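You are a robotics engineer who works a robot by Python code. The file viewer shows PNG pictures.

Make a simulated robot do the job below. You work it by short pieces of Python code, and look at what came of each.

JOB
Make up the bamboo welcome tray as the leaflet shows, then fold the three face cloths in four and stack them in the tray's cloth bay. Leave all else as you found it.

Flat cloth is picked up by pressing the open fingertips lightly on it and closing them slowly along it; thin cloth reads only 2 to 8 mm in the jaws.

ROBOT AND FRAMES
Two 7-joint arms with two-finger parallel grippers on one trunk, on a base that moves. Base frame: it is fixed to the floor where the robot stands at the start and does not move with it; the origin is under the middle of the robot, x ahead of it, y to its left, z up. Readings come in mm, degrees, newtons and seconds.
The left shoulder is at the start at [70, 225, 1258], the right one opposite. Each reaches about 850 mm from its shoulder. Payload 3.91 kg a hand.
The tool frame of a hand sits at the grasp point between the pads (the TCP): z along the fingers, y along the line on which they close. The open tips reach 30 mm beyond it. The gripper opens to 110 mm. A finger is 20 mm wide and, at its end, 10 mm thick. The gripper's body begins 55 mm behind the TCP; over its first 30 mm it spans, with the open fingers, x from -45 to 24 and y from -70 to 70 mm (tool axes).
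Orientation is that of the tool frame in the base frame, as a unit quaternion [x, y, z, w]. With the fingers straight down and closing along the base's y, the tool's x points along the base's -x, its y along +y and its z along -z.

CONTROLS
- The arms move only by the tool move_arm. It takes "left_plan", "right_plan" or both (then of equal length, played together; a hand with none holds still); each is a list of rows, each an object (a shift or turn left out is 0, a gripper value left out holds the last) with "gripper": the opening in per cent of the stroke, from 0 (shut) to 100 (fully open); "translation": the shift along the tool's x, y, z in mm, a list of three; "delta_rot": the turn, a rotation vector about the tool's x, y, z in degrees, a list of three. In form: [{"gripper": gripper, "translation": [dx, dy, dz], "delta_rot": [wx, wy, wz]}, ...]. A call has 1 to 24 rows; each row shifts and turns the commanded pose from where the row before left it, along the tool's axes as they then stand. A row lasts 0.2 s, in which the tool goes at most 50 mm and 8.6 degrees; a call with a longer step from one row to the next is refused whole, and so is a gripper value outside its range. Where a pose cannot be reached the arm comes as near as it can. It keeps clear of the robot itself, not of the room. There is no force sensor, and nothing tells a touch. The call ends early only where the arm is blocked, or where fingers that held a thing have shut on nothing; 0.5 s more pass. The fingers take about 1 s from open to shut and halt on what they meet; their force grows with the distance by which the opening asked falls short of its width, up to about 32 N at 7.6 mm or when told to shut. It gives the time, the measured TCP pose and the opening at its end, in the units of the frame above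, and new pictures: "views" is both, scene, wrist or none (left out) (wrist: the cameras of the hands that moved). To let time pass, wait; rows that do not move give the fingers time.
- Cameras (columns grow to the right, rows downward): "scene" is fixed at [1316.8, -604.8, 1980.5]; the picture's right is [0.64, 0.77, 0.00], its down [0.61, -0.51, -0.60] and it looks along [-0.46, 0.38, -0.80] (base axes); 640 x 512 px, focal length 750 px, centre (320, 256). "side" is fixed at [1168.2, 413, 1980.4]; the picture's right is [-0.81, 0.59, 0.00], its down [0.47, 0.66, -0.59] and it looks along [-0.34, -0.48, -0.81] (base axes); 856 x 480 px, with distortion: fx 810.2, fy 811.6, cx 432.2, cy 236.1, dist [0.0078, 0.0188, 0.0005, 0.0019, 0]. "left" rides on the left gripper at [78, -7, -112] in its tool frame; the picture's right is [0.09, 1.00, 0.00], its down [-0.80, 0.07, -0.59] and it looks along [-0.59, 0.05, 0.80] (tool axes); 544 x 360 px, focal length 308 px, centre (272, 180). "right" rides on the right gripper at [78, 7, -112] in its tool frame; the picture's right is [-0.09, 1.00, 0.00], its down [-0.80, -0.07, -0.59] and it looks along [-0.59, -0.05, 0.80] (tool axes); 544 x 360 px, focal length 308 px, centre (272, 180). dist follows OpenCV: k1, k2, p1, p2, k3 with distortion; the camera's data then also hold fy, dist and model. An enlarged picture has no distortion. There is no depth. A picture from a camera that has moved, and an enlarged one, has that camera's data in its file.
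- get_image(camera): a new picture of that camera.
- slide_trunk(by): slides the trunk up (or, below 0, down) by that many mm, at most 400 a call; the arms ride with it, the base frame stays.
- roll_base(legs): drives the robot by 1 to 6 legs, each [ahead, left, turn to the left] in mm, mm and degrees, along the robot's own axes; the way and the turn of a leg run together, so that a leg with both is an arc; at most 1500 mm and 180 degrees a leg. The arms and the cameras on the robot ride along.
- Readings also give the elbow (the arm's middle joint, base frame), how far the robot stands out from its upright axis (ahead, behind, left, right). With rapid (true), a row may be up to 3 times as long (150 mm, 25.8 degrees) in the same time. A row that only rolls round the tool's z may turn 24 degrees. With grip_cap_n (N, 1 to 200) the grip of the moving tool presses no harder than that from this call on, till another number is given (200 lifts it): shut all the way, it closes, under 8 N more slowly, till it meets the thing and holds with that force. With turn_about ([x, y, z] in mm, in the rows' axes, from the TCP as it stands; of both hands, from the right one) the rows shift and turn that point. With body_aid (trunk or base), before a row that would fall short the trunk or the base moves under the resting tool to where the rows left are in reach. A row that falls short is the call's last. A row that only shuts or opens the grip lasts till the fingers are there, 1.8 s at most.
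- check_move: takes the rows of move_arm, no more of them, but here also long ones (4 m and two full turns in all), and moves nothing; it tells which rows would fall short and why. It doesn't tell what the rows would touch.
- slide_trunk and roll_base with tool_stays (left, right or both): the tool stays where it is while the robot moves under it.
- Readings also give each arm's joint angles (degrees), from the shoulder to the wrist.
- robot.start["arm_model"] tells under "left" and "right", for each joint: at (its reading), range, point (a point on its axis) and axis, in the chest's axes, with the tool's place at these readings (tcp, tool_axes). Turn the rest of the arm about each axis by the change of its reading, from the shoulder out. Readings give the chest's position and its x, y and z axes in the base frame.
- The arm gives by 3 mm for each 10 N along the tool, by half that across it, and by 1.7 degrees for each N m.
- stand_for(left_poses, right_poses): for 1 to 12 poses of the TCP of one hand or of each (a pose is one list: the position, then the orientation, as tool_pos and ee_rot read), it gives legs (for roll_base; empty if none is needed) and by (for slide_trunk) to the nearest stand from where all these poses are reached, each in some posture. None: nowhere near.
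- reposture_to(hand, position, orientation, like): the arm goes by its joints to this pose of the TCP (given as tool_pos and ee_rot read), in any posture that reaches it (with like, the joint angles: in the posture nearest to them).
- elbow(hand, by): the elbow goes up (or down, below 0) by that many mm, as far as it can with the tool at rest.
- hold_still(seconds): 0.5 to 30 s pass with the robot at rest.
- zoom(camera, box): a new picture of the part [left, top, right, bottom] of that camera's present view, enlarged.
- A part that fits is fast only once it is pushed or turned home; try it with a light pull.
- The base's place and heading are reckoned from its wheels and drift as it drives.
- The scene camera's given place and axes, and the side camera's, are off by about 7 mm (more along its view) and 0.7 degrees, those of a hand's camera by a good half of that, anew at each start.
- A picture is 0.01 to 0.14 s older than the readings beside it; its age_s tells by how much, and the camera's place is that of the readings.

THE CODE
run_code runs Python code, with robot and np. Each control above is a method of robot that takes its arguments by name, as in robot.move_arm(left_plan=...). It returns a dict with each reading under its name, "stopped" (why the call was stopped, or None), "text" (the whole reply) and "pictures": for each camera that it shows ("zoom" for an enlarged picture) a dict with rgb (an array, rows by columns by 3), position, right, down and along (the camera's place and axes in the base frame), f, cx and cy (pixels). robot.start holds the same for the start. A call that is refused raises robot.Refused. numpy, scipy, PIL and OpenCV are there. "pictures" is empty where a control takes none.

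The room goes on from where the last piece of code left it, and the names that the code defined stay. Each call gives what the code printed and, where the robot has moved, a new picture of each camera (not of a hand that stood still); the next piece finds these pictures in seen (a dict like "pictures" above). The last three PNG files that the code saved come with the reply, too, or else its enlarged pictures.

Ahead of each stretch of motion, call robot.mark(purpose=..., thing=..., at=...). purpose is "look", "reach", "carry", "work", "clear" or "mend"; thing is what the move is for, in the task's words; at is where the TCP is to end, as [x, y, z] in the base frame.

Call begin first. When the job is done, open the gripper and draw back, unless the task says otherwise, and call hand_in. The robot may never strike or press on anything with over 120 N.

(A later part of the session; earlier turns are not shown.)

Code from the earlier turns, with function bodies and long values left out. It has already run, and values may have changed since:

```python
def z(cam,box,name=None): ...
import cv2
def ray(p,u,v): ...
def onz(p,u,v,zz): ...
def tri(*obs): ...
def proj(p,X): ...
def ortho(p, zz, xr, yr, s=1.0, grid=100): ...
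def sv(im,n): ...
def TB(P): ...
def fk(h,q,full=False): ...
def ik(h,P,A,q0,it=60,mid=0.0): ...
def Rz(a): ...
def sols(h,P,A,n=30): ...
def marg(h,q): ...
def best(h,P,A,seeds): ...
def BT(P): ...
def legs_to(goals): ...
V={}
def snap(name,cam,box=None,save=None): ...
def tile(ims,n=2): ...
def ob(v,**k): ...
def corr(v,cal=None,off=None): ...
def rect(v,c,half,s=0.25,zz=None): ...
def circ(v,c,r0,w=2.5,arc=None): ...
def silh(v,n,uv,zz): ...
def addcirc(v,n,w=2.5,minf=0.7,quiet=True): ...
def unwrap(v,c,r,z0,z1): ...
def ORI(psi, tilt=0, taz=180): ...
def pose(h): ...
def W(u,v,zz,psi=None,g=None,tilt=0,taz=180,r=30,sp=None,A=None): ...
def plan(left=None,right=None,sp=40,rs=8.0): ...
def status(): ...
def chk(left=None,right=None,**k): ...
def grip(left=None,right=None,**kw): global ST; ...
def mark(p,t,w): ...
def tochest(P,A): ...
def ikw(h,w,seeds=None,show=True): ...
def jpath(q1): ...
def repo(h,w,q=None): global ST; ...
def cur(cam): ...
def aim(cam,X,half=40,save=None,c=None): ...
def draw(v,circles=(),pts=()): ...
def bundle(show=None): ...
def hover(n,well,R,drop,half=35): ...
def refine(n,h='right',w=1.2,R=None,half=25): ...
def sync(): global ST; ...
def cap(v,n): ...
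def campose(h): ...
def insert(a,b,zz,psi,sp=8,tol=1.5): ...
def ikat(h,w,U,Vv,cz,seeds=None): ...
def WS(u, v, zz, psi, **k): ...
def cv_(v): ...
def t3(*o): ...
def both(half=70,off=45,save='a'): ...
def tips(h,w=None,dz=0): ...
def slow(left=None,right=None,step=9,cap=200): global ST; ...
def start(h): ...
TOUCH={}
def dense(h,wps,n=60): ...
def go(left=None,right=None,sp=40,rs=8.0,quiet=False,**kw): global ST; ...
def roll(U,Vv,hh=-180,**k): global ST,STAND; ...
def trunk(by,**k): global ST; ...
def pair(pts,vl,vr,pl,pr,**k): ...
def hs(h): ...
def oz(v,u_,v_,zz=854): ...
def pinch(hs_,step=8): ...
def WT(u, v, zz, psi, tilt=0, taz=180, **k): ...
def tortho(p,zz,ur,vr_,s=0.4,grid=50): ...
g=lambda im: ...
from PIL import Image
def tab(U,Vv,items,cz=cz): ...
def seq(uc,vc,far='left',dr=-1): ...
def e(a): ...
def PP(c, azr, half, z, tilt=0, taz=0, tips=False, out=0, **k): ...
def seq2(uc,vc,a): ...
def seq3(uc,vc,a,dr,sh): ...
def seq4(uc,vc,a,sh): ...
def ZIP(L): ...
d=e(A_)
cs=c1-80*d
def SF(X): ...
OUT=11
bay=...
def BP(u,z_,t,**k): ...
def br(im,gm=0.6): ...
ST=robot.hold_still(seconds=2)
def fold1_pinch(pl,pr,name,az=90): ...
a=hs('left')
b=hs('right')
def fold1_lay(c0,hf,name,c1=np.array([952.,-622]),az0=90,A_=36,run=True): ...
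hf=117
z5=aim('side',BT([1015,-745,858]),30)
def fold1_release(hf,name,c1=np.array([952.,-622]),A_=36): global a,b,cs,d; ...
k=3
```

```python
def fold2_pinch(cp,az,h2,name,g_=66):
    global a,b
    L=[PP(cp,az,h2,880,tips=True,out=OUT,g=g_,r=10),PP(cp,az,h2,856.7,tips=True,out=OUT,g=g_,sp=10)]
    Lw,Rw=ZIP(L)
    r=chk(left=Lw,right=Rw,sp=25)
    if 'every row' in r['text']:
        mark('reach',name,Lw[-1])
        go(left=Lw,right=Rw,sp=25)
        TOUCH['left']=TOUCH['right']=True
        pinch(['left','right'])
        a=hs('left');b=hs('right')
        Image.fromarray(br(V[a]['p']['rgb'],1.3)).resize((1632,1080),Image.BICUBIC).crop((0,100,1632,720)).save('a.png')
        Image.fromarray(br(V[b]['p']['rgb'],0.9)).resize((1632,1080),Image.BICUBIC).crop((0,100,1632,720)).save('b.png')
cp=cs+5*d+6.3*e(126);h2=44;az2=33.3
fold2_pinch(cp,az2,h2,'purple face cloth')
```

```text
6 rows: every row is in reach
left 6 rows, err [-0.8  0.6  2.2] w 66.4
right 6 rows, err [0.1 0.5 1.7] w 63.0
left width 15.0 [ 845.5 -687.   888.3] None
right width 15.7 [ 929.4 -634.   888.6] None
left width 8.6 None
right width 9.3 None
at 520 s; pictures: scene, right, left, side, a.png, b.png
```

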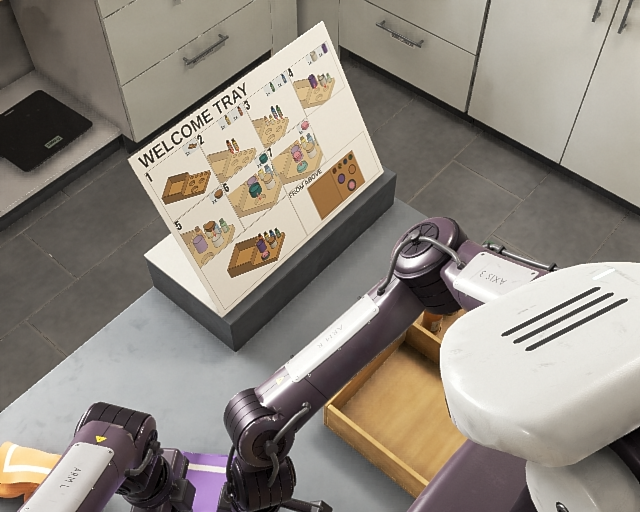

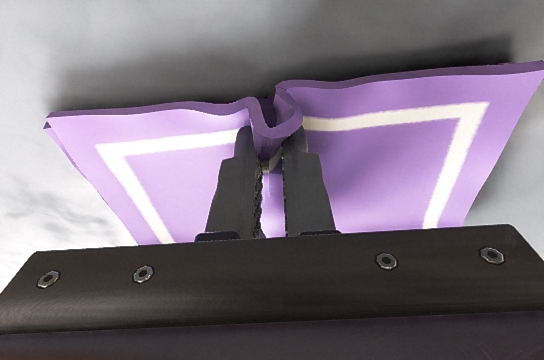

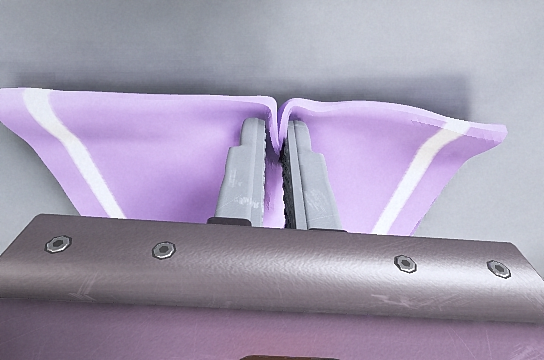

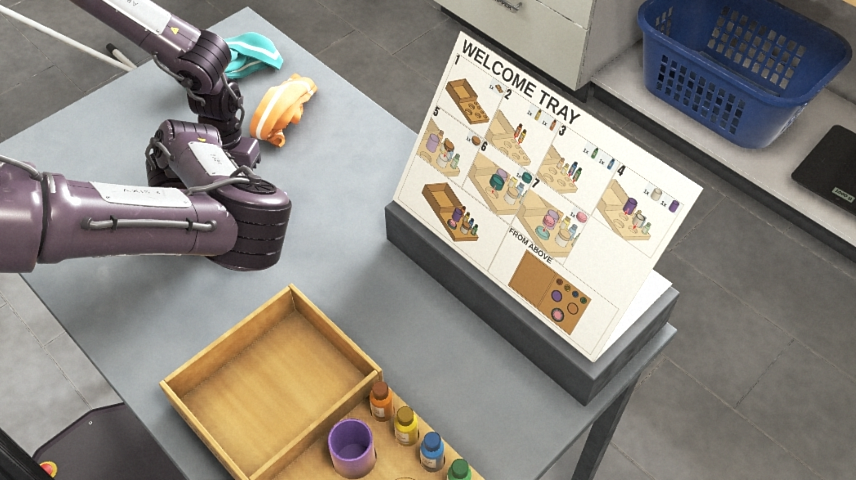

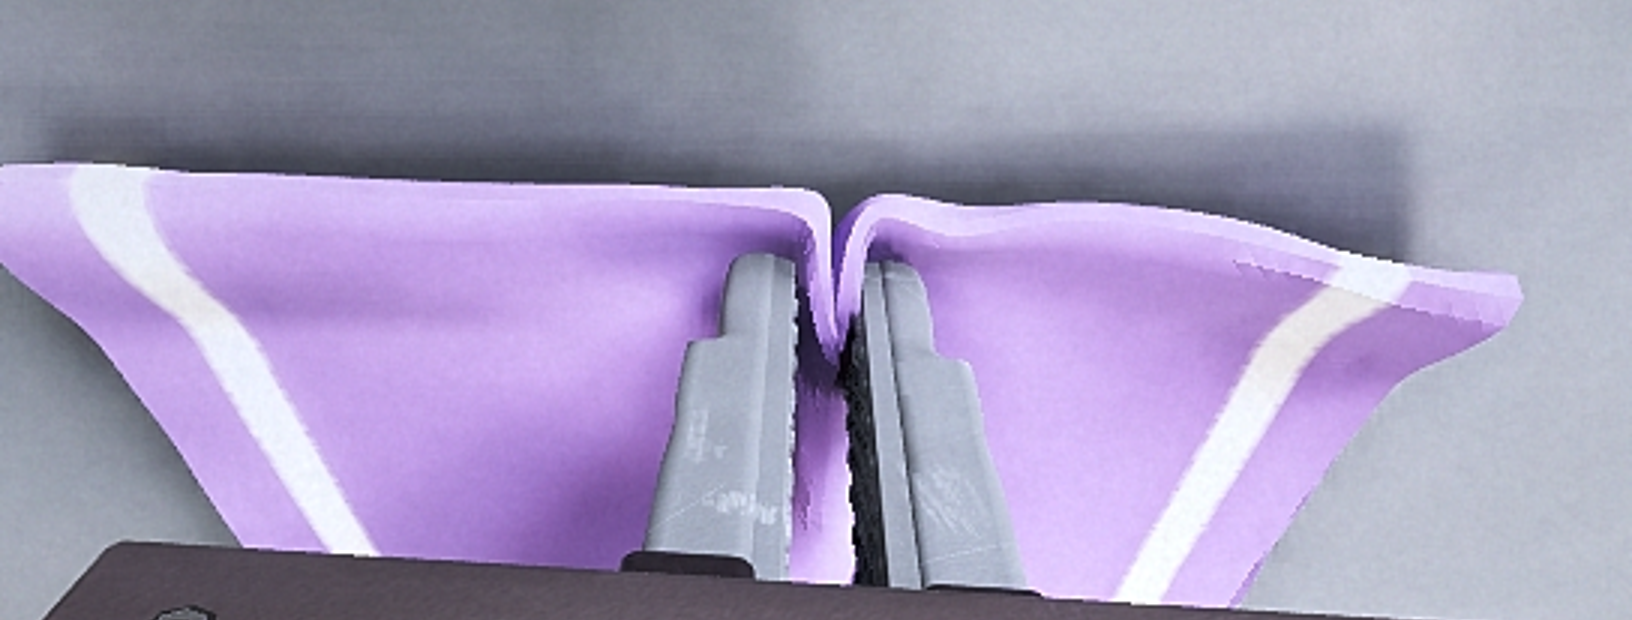

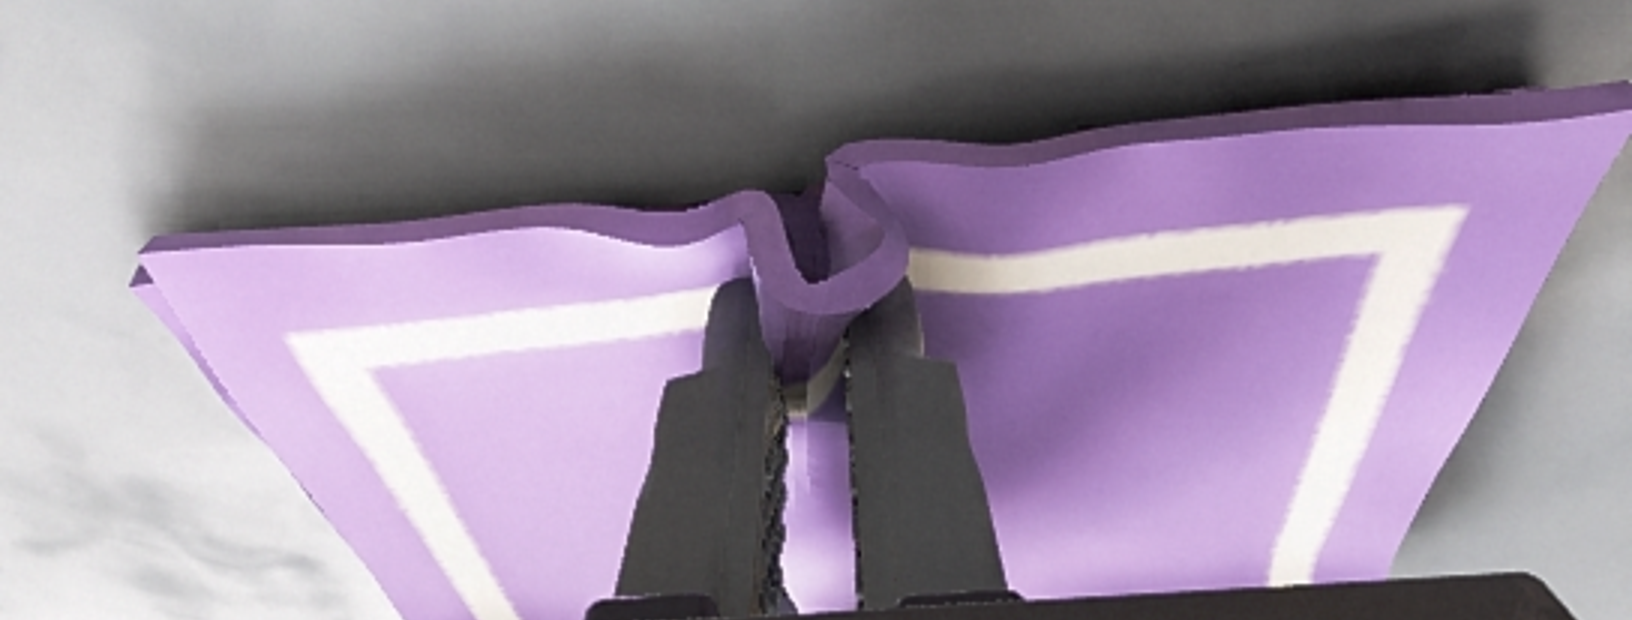

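```python
def PF(X):
    X=np.array(X[0] if isinstance(X,tuple) else X);q=X[:2]-cp;return np.round([q@e(az2),q@e(az2+90),X[2]],1)
f=lambda v,x,y,zz:PF(oz(v,x/3,(y+100)/3,zz))
print('TRs',f(b,287,335,859),'TLs',f(b,1468,207,861),'TR',f(b,140,254,860),'BR',f(b,130,288,855))
print('crease side L',f(a,185,315,859),f(a,315,550,859),' R',f(a,1318,338,859),f(a,1160,598,859))
```

```text
TRs [ 48.4  86.2 859. ] TLs [ 57.9 -97.8 861. ] TR [ 66.5  99.3 860. ] BR [ 57.1 109.5 855. ]
crease side L [ -34.9 -102.2  859. ] [  30.8 -101.3  859. ]  R [-47.   85.4 859. ] [ 31.2  86.7 859. ]
at 520 s; pictures: none, as the robot has not moved
```

```python
def BP(u,z_,t,vc=-331,**k): return PP([u,vc],90,h2,z_,t,180,tips=True,out=OUT,**k)
PATH=[(1005,1048,25),(1003,1000,48),(1000,950,50),(1035,920,40),(1062,895,30),(1080,877,20),(1098,892,8),(1040,1020,0)]
for U in (1370,1400,1430,1460):
    print(U,[ [None if x is None else x[1] for x in (ikat('left',p[0],U,-335,1413),ikat('right',p[1],U,-335,1413))] for p in [BP(*q) for q in PATH]])
print(ikat('left',BP(1000,950,50)[0],1430,-335,1413),ST['stands out'])
```

```text
1370 [[14, 13], [21, 19], [20, 20], [28, 29], [28, 27], [30, 29], [30, 29], [20, 20]]
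1400 [[19, 18], [19, 20], [23, 24], [31, 31], [30, 30], [33, 32], [33, 32], [21, 21]]
1430 [[21, 22], [25, 25], [33, 34], [33, 32], [33, 33], [36, 36], [33, 34], [21, 21]]
1460 [[23, 24], [28, 27], [38, 37], [36, 35], [37, 36], [40, 40], [33, 34], [21, 21]]
(array([  36.,   35., -105.,  108.,   51.,  -59.,  -33.]), 33, array([1215., -717., 1203.]), array([1167., -402., 1090.])) [570.0, 260.0, 320.0, 380.0]
at 520 s; pictures: none, as the robot has not moved
```

```python
def fold2_lift(cp,az2,name,to=(920,-640),zt_=1048):
    L2=[PP(cp,az2,h2,965,tips=True,out=OUT),PP((cp+to)/2,(az2+90)/2,h2,1015,tips=True,out=OUT),PP(to,90,h2,zt_,8,180,tips=True,out=OUT)]
    Lw2,Rw2=ZIP(L2)
    r=chk(left=Lw2,right=Rw2,sp=20,rs=5)
    if 'every row' in r['text']:
        mark('carry',name,BT([1070,-330,900]))
        go(left=Lw2,right=Rw2,sp=20,rs=5);TOUCH['left']=TOUCH['right']=False
fold2_lift(cp,az2,'purple face cloth',to=(900,-640))
a=hs('left');b=hs('right');s1=hs('scene');s2=hs('side')
sv(tile([tortho(cv_(v),0,(1000,2400),(-1600,800),4,grid=200) for v in (a,b,s1,s2)],2),'a')
print([k_ for k_ in V.keys()][:60])
```

```text
19 rows: every row is in reach
left 19 rows, err [-0.6  0.3 -0.3] w 8.2
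right 19 rows, err [ 0.1 -0.5 -0.1] w 8.8
['scA', 'scB', 'scC', 'sdA', 'sdB', 'sdC', 'sc0', 'sd0', 'r1a', 'r1b', 'l1a', 'r1f', 'l1f', 'r1c', 'r1d', 'r2f', 'l2f', 'r2a', 'l2a', 'r3f', 'l3f', 'r3a', 'r3b', 'r3c', 'r3d', 'l3a', 'l3b', 'v1', 'v2', 'v3', 'v4', 'v5', 'v6', 'v7', 'v8', 'v9', 'v10', 'v11', 'v12', 'v13', 'v14', 'v15', 'v16', 'v17', 'v18', 'v19', 'v20', 'v21', 'v22', 'v23', 'v24', 'v25', 'v26', 'v27', 'v28', 'v29', 'v30', 'v31', 'v32', 'v33']
at 525 s; pictures: scene, right, left, side, a.png
```

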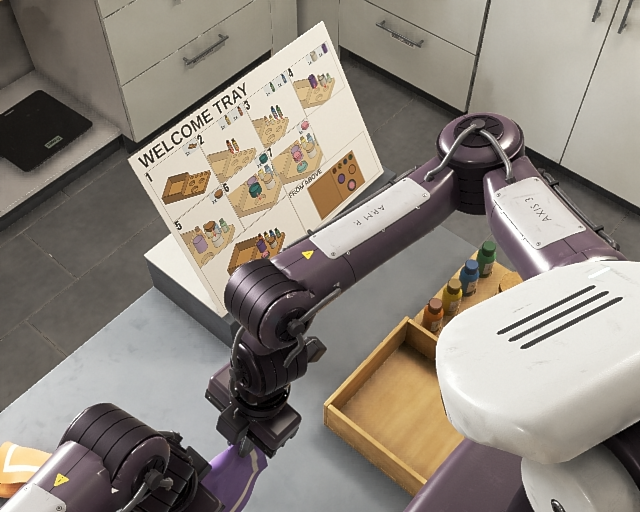

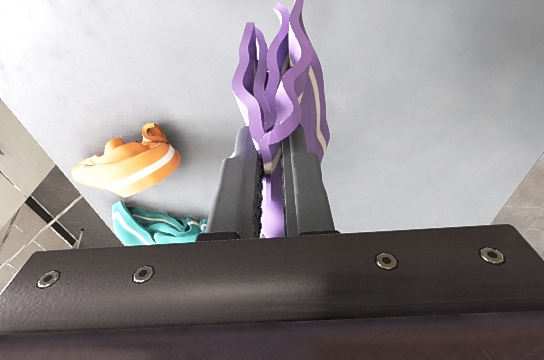

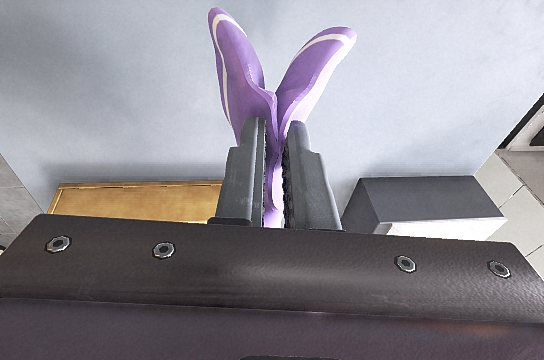

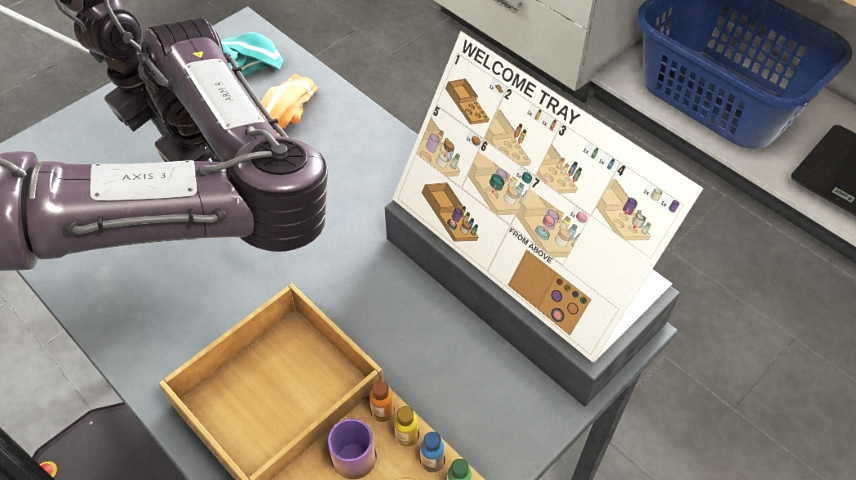

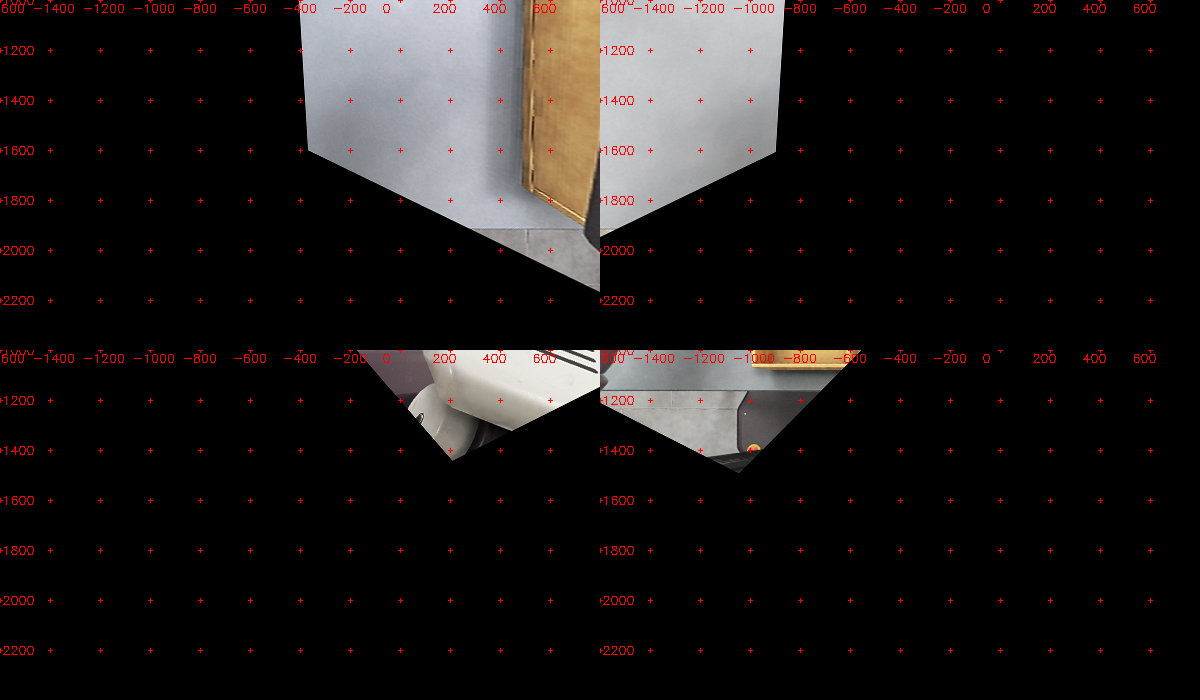

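```python
Pts=np.array([BT([u,v,0]) for u in range(1550,1951,100) for v in range(-900,101,100)])
sc=[]
for n_,vv in V.items():
    try: p=corr(vv)
    except Exception as ex: continue
    Hh,Ww=p['rgb'].shape[:2]
    dep=(Pts-p['position'])@p['along'];uv=proj(p,Pts)
    ok=(dep>0)&(uv[:,0]>0)&(uv[:,0]<Ww)&(uv[:,1]>0)&(uv[:,1]<(225 if Ww==544 and p['f']<320 else Hh))
    # table occlusion
    c=TB(p['position']);Q=np.array([TB(x) for x in Pts]);t_=(c[2]-850)/c[2];Xc=c+(Q-c)*t_
    occ=(Xc[:,0]<1195)&(Xc[:,0]>496)&(Xc[:,1]<28)&(Xc[:,1]>-1110)
    sc.append((int((ok&~occ).sum()),n_))
sc.sort(reverse=True);print(sc[:12])
sv(tile([tortho(cv_(n_),0,(1100,2400),(-1400,800),4,grid=200) for _,n_ in sc[:6]],2),'a')
```

```text
[(29, 'v175'), (24, 'v174'), (16, 'v206'), (13, 'v110'), (11, 'v205'), (9, 'v217'), (5, 'v200'), (5, 'v194'), (2, 'v199'), (2, 'v193'), (1, 'v204'), (1, 'v108')]
at 525 s; pictures: a.png
```

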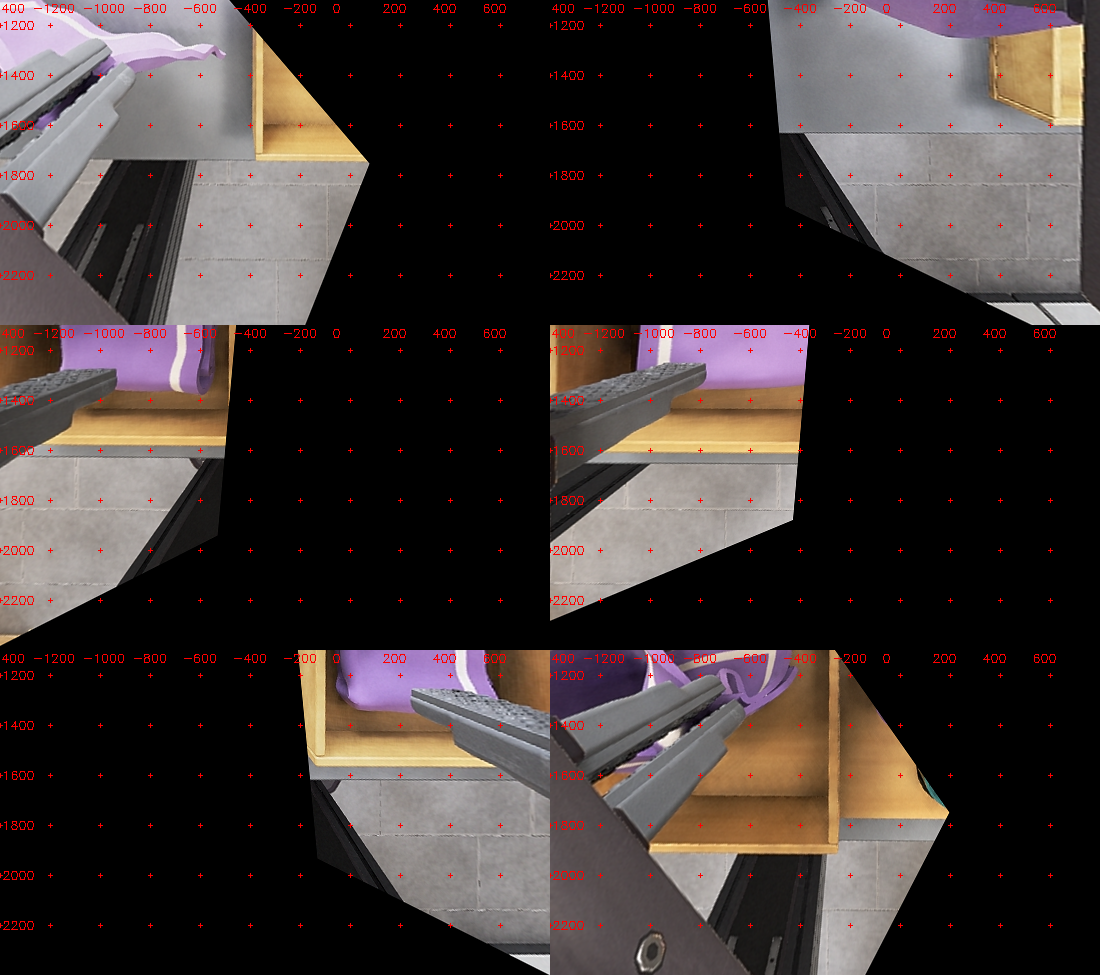

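```python
mark('carry','purple face cloth',BT([1010,-330,1077]))
roll(1420,-335)
status()
a=hs('left');b=hs('right')
sv(tile([draw(a,pts=bay),draw(b,pts=bay)],1),'a')
```

```text
base [1418.  -338.6] -171.1 None
left [1011.8 -382.  1076.9] psi 270.4 tilt 13.6 w 8.2 [  90.   33. -106.  116.  -63.  -14.   80.] elb [1085. -707. 1410.]
right [1011.5 -283.4 1077. ] psi 90.3 tilt 13.5 w 8.8 [ 79.  36. -93. 115. -72. -18.  76.] elb [1096.   47. 1364.]
t 527.6 stopped None
at 528 s; pictures: scene, right, left, side, a.png
```

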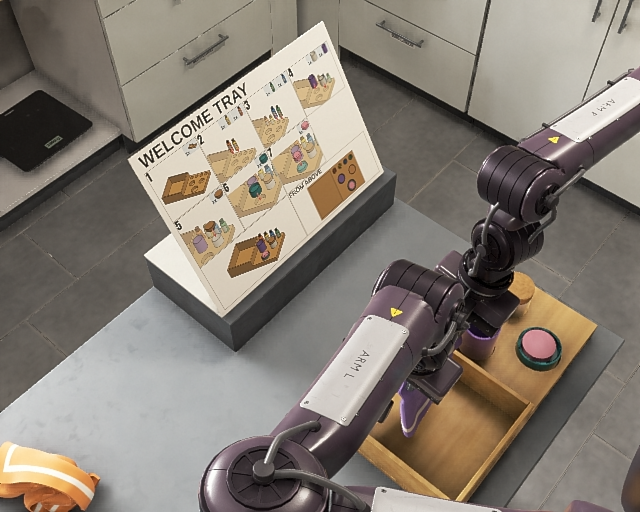

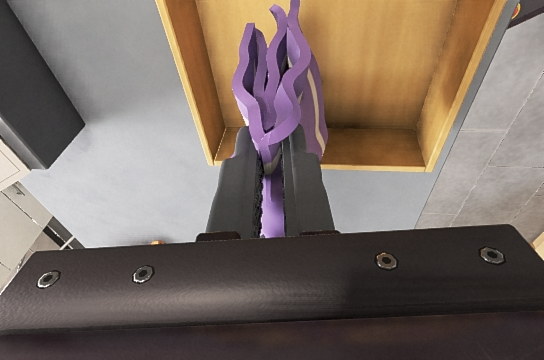

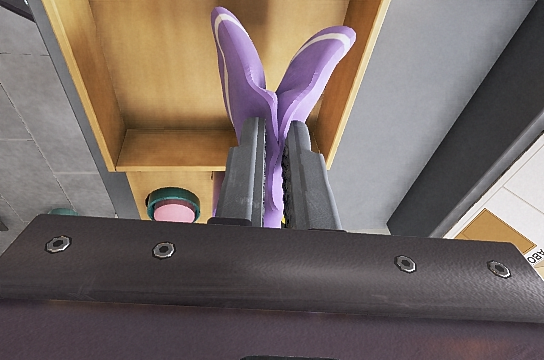

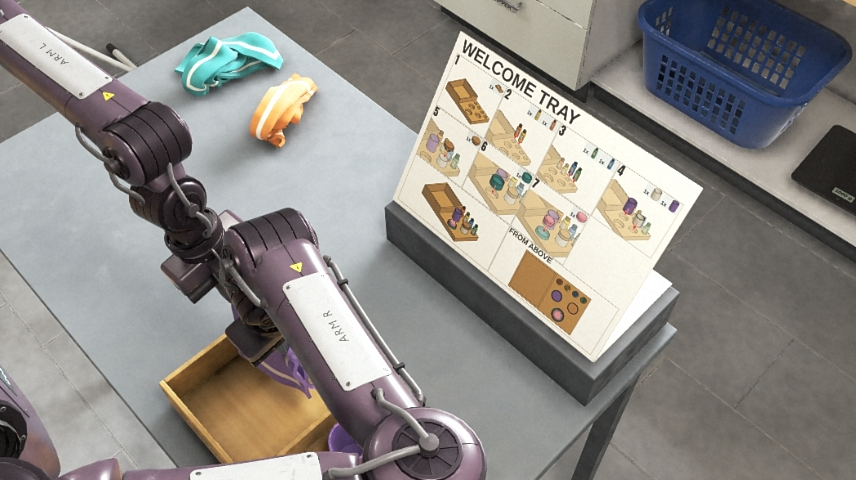

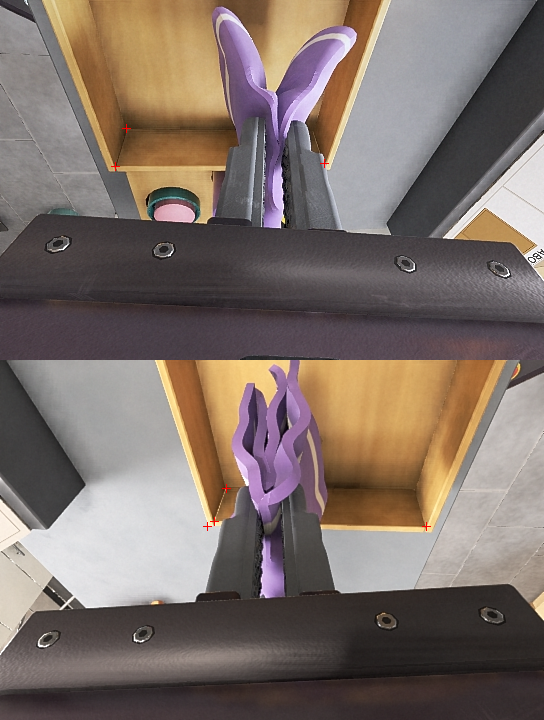

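```python
L=[BP(1018,1025,32),BP(1020,985,50)]
Lw,Rw=ZIP(L)
L2=[BP(1005,950,50),BP(1035,920,40),BP(1062,895,30),BP(1080,877,20)]
Lw2,Rw2=ZIP(L2)
r=chk(left=Lw+Lw2,right=Rw+Rw2,sp=16,rs=6)
if 'every row' in r['text']:
    mark('carry','purple face cloth',Lw2[-1])
    go(left=Lw,right=Rw,sp=16,rs=5)
    a=hs('left');b=hs('right');status()
    sv(tile([cv2.resize(V[a]['p']['rgb'][:240,140:460],None,fx=2.4,fy=2.4),cv2.resize(V[b]['p']['rgb'][:240,100:420],None,fx=2.4,fy=2.4)]),'c')
```

```text
16 rows: every row is in reach
left 10 rows, err [ 0.  -0.6  0.5] w 7.8
right 10 rows, err [-0.5 -0.9  0.6] w 8.6
left [1042.8 -379.3 1004.6] psi 270.1 tilt 50.4 w 7.8 [  80.   16. -132.  119.  -41.  -79.   86.] elb [1062. -631. 1352.]
right [1042.3 -284.1 1004.7] psi 90.5 tilt 50.2 w 8.6 [  83.   19. -138.  121.  -20.  -79.   69.] elb [1062.  -27. 1365.]
t 530.8 stopped None
at 531 s; pictures: scene, right, left, side, c.png
```

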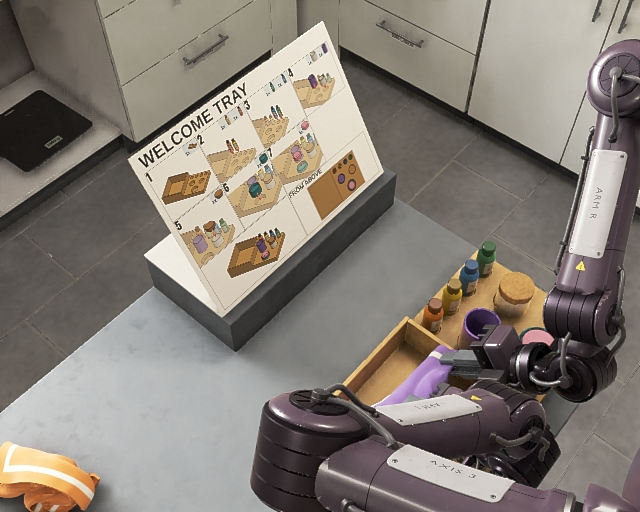

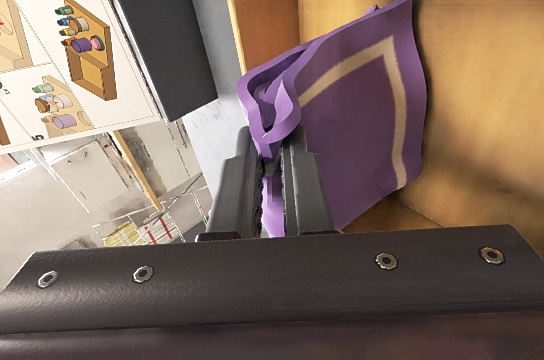

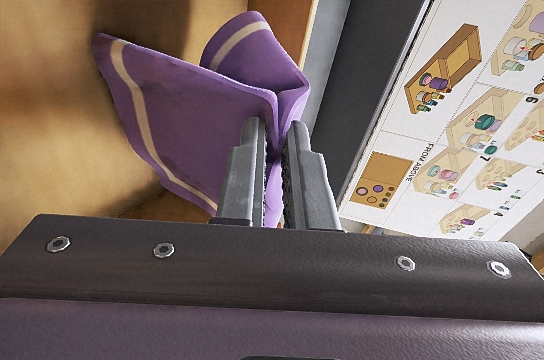

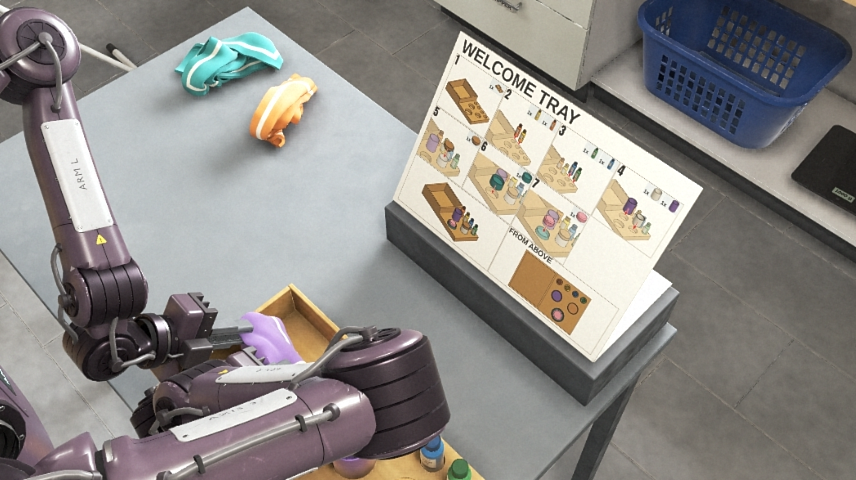

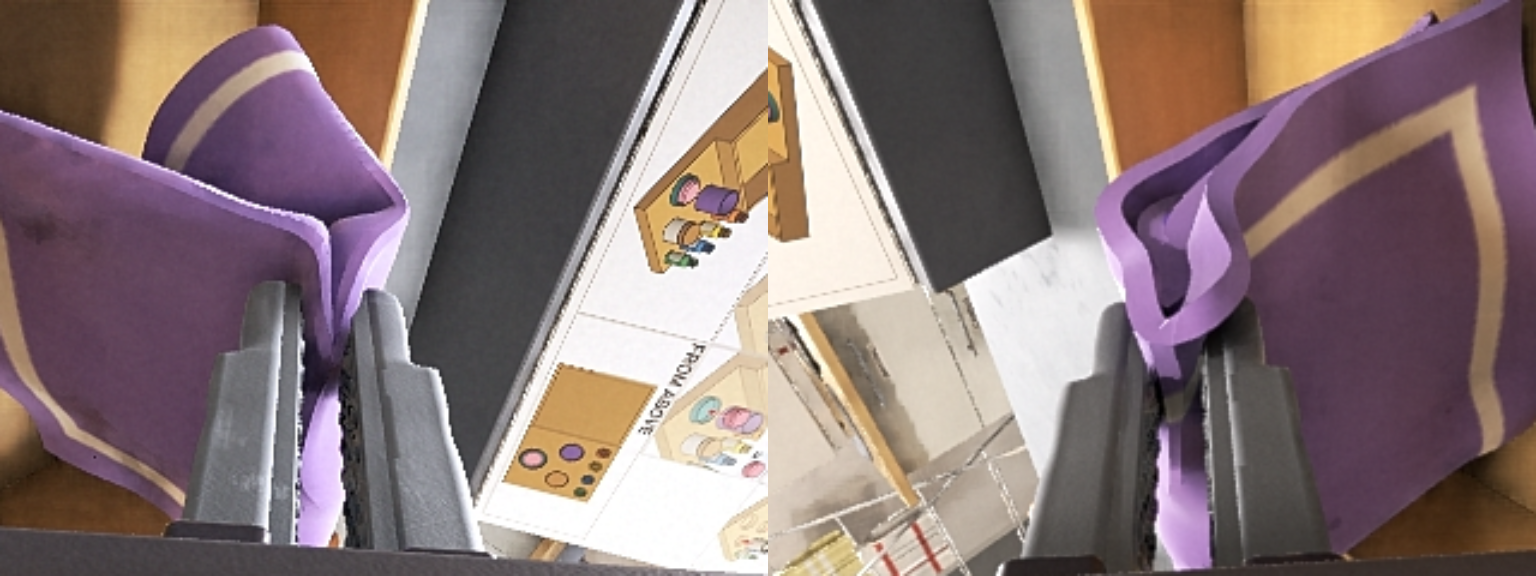

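```python
print('crease stripe',t3((a,116,42),(b,402,186)))
print('crease end',t3((a,98,34),(b,421,172)))
print('TL stripe',t3((a,166,177),(b,392,36)))
p=cv_(a)
for zz in (910,925,940): print(zz,oz(a,252,11,zz),oz(a,200,62,zz))
```

```text
crease stripe (array([1037.8, -388. ,  878.2]), np.float64(0.9))
crease end (array([1039.6, -385.6,  857.2]), np.float64(2.7))
TL stripe (array([1016.3, -272.1,  882. ]), np.float64(1.4))
910 [ 960.  -405.1  910. ] [1002.7 -381.   910. ]
925 [ 976.7 -411.1  925. ] [1015.  -389.5  925. ]
940 [ 993.4 -417.2  940. ] [1027.3 -398.   940. ]
at 531 s; pictures: none, as the robot has not moved
```

```python
L=[BP(990,996,50,r=15),BP(948,992,50,r=4),BP(950,979,50,r=5),BP(1005,962,50)]
Lw,Rw=ZIP(L)
L2=[BP(1045,922,40),BP(1068,895,30),BP(1082,877,20)]
Lw2,Rw2=ZIP(L2)
r=chk(left=Lw+Lw2,right=Rw+Rw2,sp=16,rs=6)
if 'every row' in r['text']:
    mark('carry','purple face cloth',Lw2[-1])
    go(left=Lw,right=Rw,sp=14,rs=5)
    a=hs('left');b=hs('right');status()
    sv(tile([cv2.resize(br(V[a]['p']['rgb'][:240,80:400],.7),None,fx=2.4,fy=2.4),cv2.resize(br(V[b]['p']['rgb'][:240,150:470],.7),None,fx=2.4,fy=2.4)]),'c')
```

```text
17 rows: every row is in reach
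left 12 rows, err [ 0.4 -0.5 -0.3] w 7.8
right 12 rows, err [ 0.4 -0.7 -0.1] w 8.6
left [1028.2 -379.2  980.8] psi 270.1 tilt 50.4 w 7.8 [  82.   11. -139.  114.  -31.  -76.   84.] elb [1055. -608. 1362.]
right [1028.2 -284.   981. ] psi 90.0 tilt 50.2 w 8.6 [  83.   15. -143.  116.  -13.  -76.   68.] elb [1058.  -43. 1365.]
t 534.4 stopped None
at 534 s; pictures: scene, right, left, side, c.png
```

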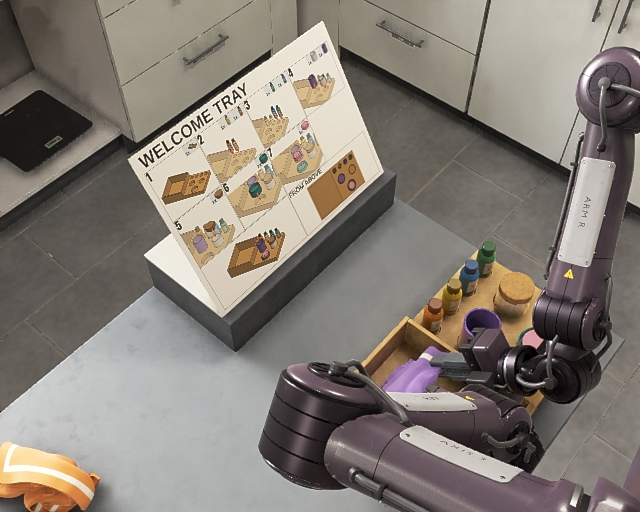

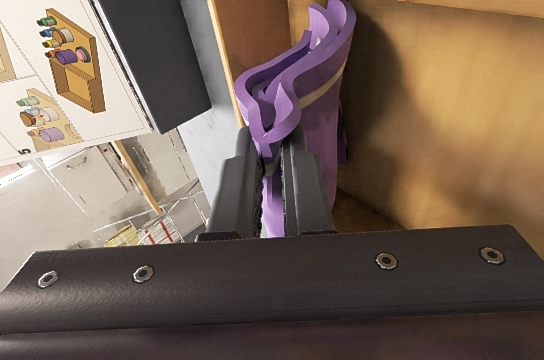

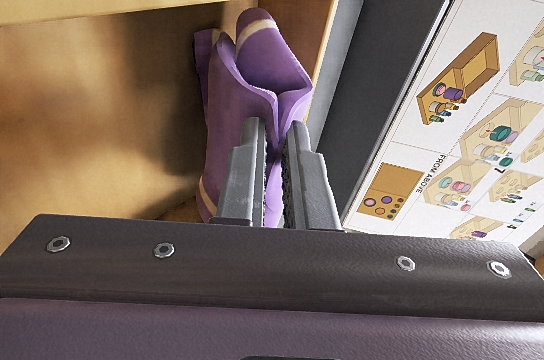

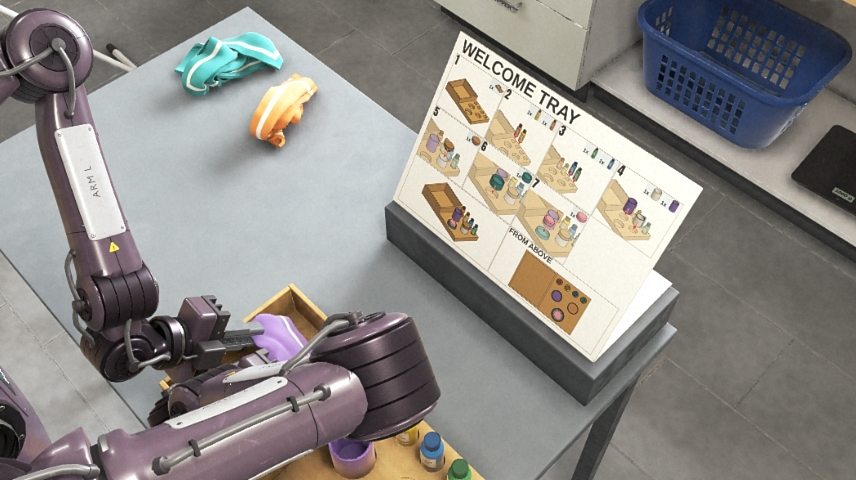

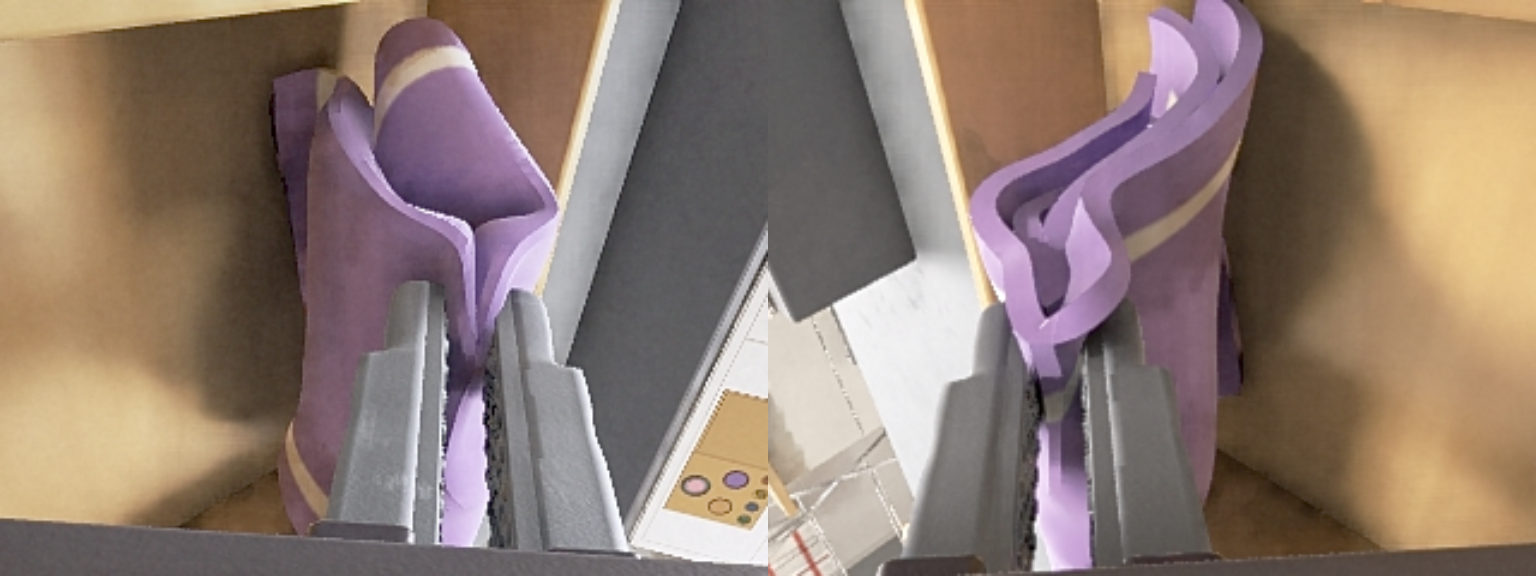

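```python
print(t3((a,194,32),(b,347,164)),oz(a,194,32,864),oz(a,215,29,866))
L=[BP(1052,960,44)]
Lw,Rw=ZIP(L)
mark('carry','purple face cloth',Lw2[-1])
go(left=Lw,right=Rw,sp=12,rs=5)
a=hs('left');b=hs('right')
sv(tile([cv2.resize(br(V[a]['p']['rgb'][:240,120:440],.7),None,fx=2.4,fy=2.4),cv2.resize(br(V[b]['p']['rgb'][:240,120:440],.7),None,fx=2.4,fy=2.4)]),'c')
```

```text
(array([ 973. , -388.2,  861.8]), np.float64(0.2)) [ 974.5 -389.2  864. ] [ 958.4 -389.4  866. ]
left 5 rows, err [0.4 0.2 0.3] w 7.8
right 5 rows, err [-0.1 -0.2  0.1] w 8.6
at 536 s; pictures: scene, right, left, side, c.png
```

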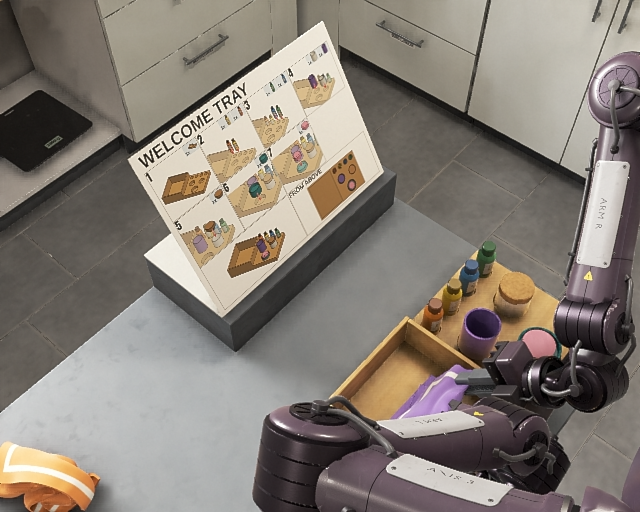

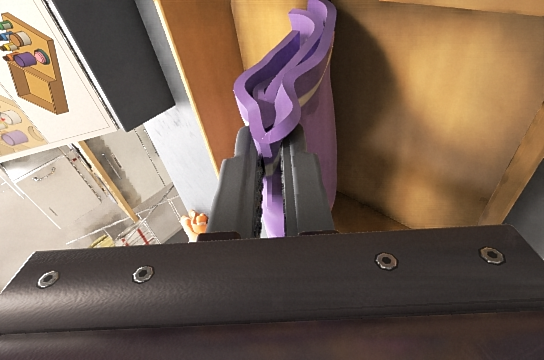

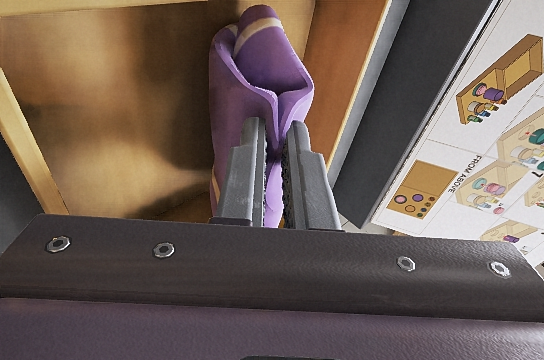

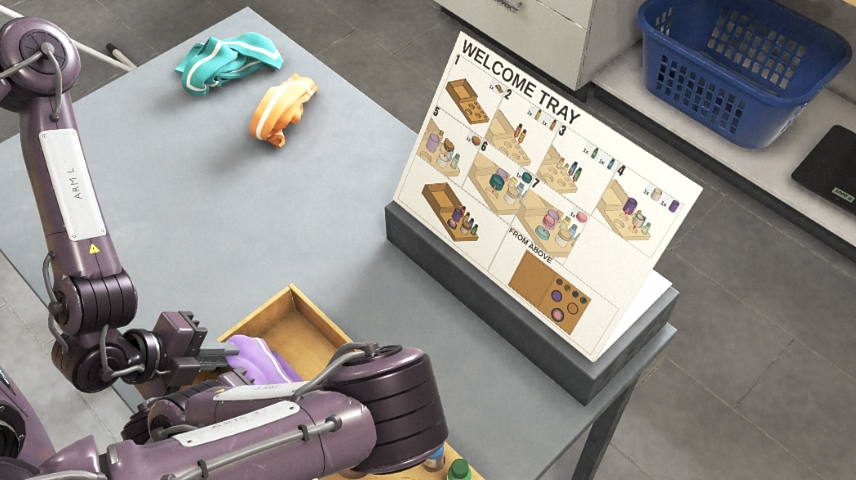

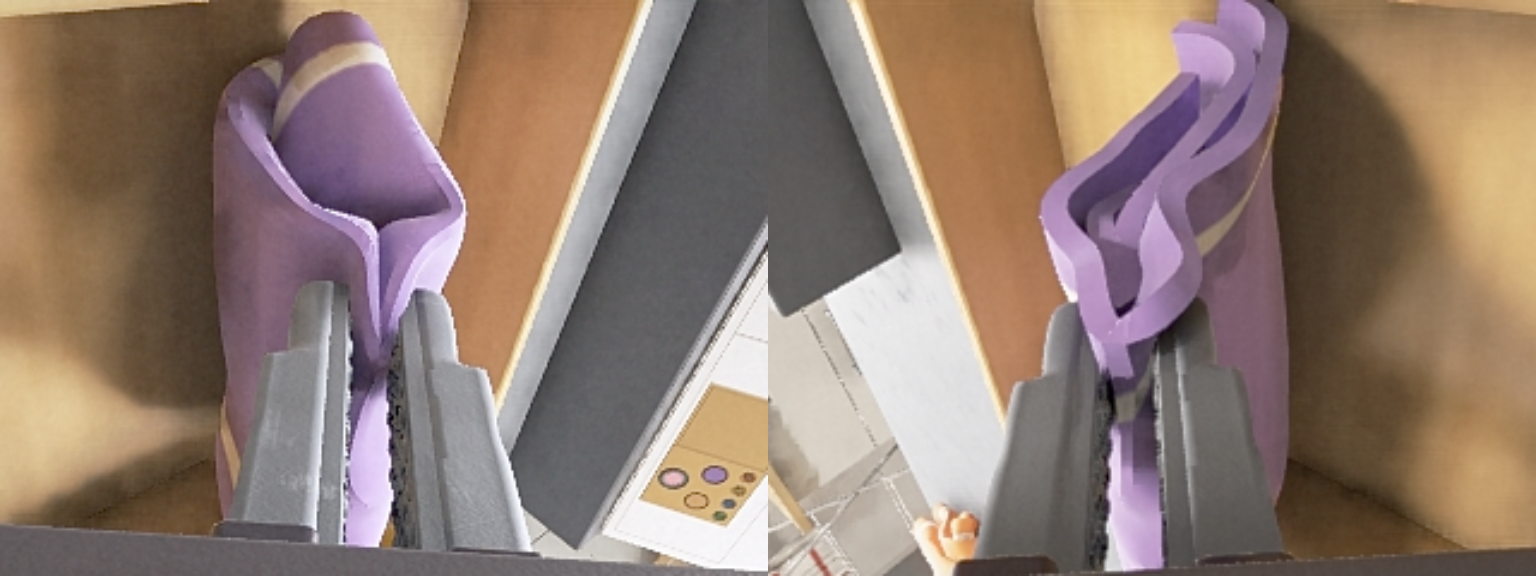

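```python
L2=[BP(1075,930,38),BP(1087,898,26),BP(1089,878,17)]
Lw2,Rw2=ZIP(L2)
r=chk(left=Lw2,right=Rw2,sp=14,rs=5)
if 'every row' in r['text']:
    mark('carry','purple face cloth',Lw2[-1])
    go(left=Lw2,right=Rw2,sp=14,rs=5)
    a=hs('left');b=hs('right')
    sv(tile([cv2.resize(V[a]['p']['rgb'][:240,200:544],None,fx=2.2,fy=2.2),cv2.resize(V[b]['p']['rgb'][:240,0:344],None,fx=2.2,fy=2.2)]),'c')
```

```text
8 rows: every row is in reach
left 8 rows, err [0.3 0.  0.9] w 7.8
right 8 rows, err [-0.1 -0.1  1.7] w 8.6
at 538 s; pictures: scene, right, left, side, c.png
```

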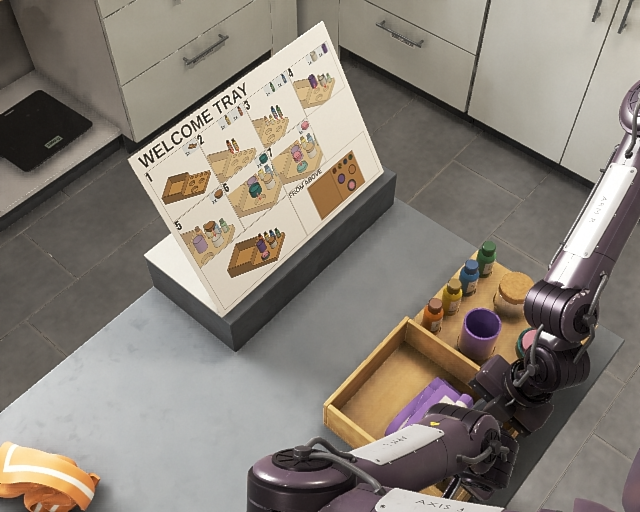

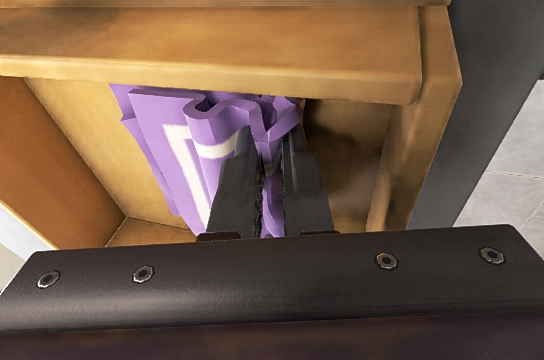

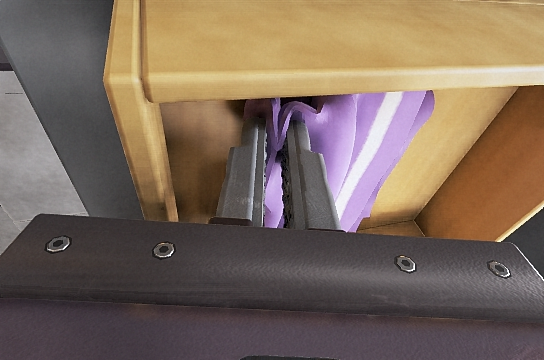

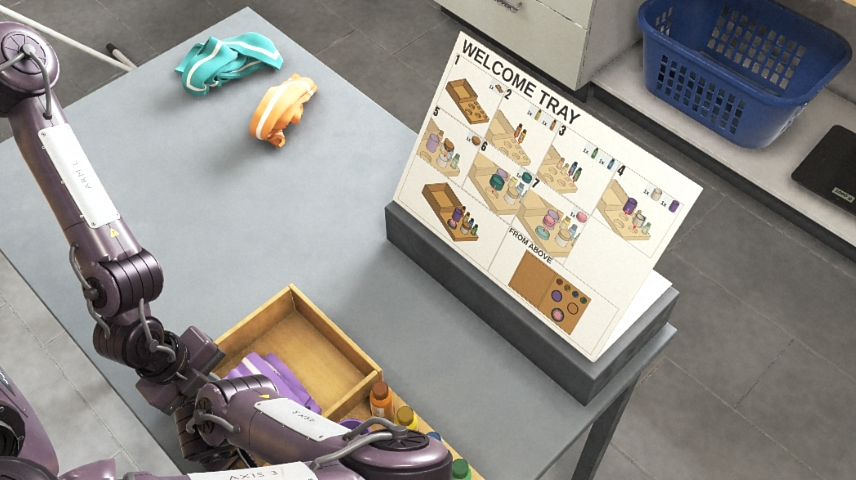

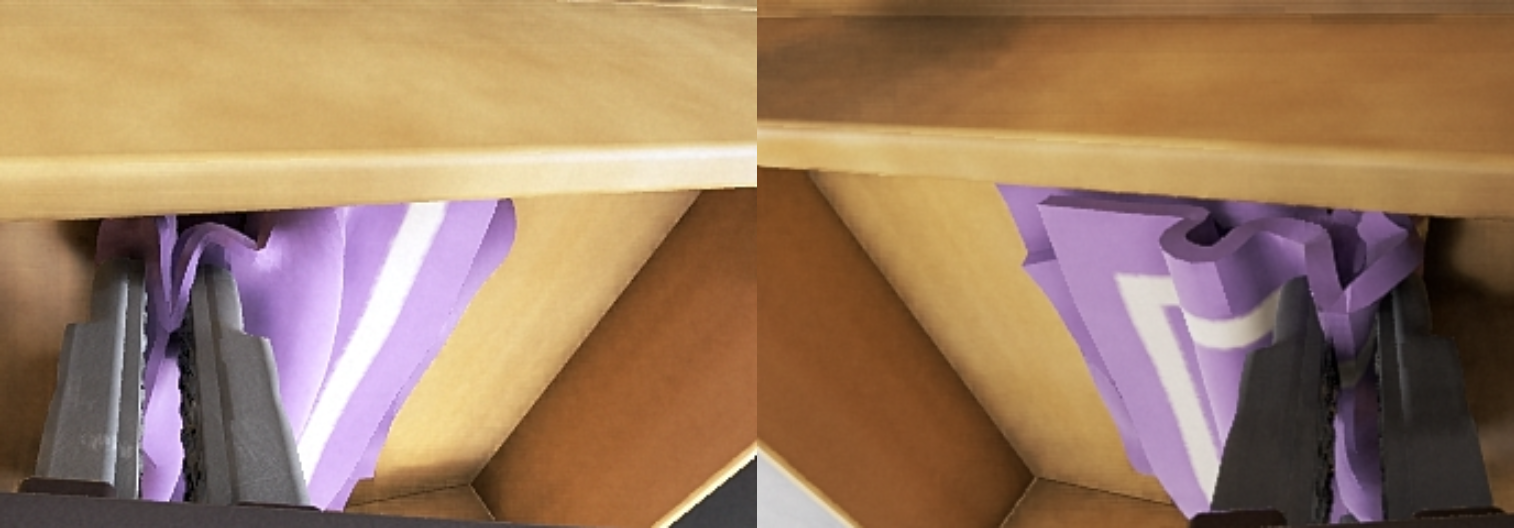

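```python
L=[BP(1100,886,9,r=5),BP(1110,884,2)]
Lw,Rw=ZIP(L)
L3=[BP(1109,886,1,g=22,sp=1.2,r=0),BP(1109,935,1,g=22,sp=16,r=15),PP([1045,-331],90,50,975,tips=True,out=OUT,g=26)]
Lw3,Rw3=ZIP(L3)
r=chk(left=Lw+Lw3,right=Rw+Rw3,sp=20,rs=5)
if 'every row' in r['text']:
    mark('carry','purple face cloth',Lw[-1])
    go(left=Lw,right=Rw,sp=10,rs=5)
    a=hs('left');b=hs('right')
    sv(tile([cv2.resize(V[a]['p']['rgb'][:240,200:544],None,fx=2.2,fy=2.2),cv2.resize(V[b]['p']['rgb'][:240,0:344],None,fx=2.2,fy=2.2)]),'c')
    zs=aim('scene',BT([1060,-320,880]),80);sv(V[zs]['p']['rgb'],'b')
```

```text
13 rows: every row is in reach
left 5 rows, err [ 0.  -0.2  0.1] w 7.8
right 5 rows, err [ 0.2 -0.3 -0.3] w 8.6
at 540 s; pictures: scene, right, left, side, c.png, b.png
```

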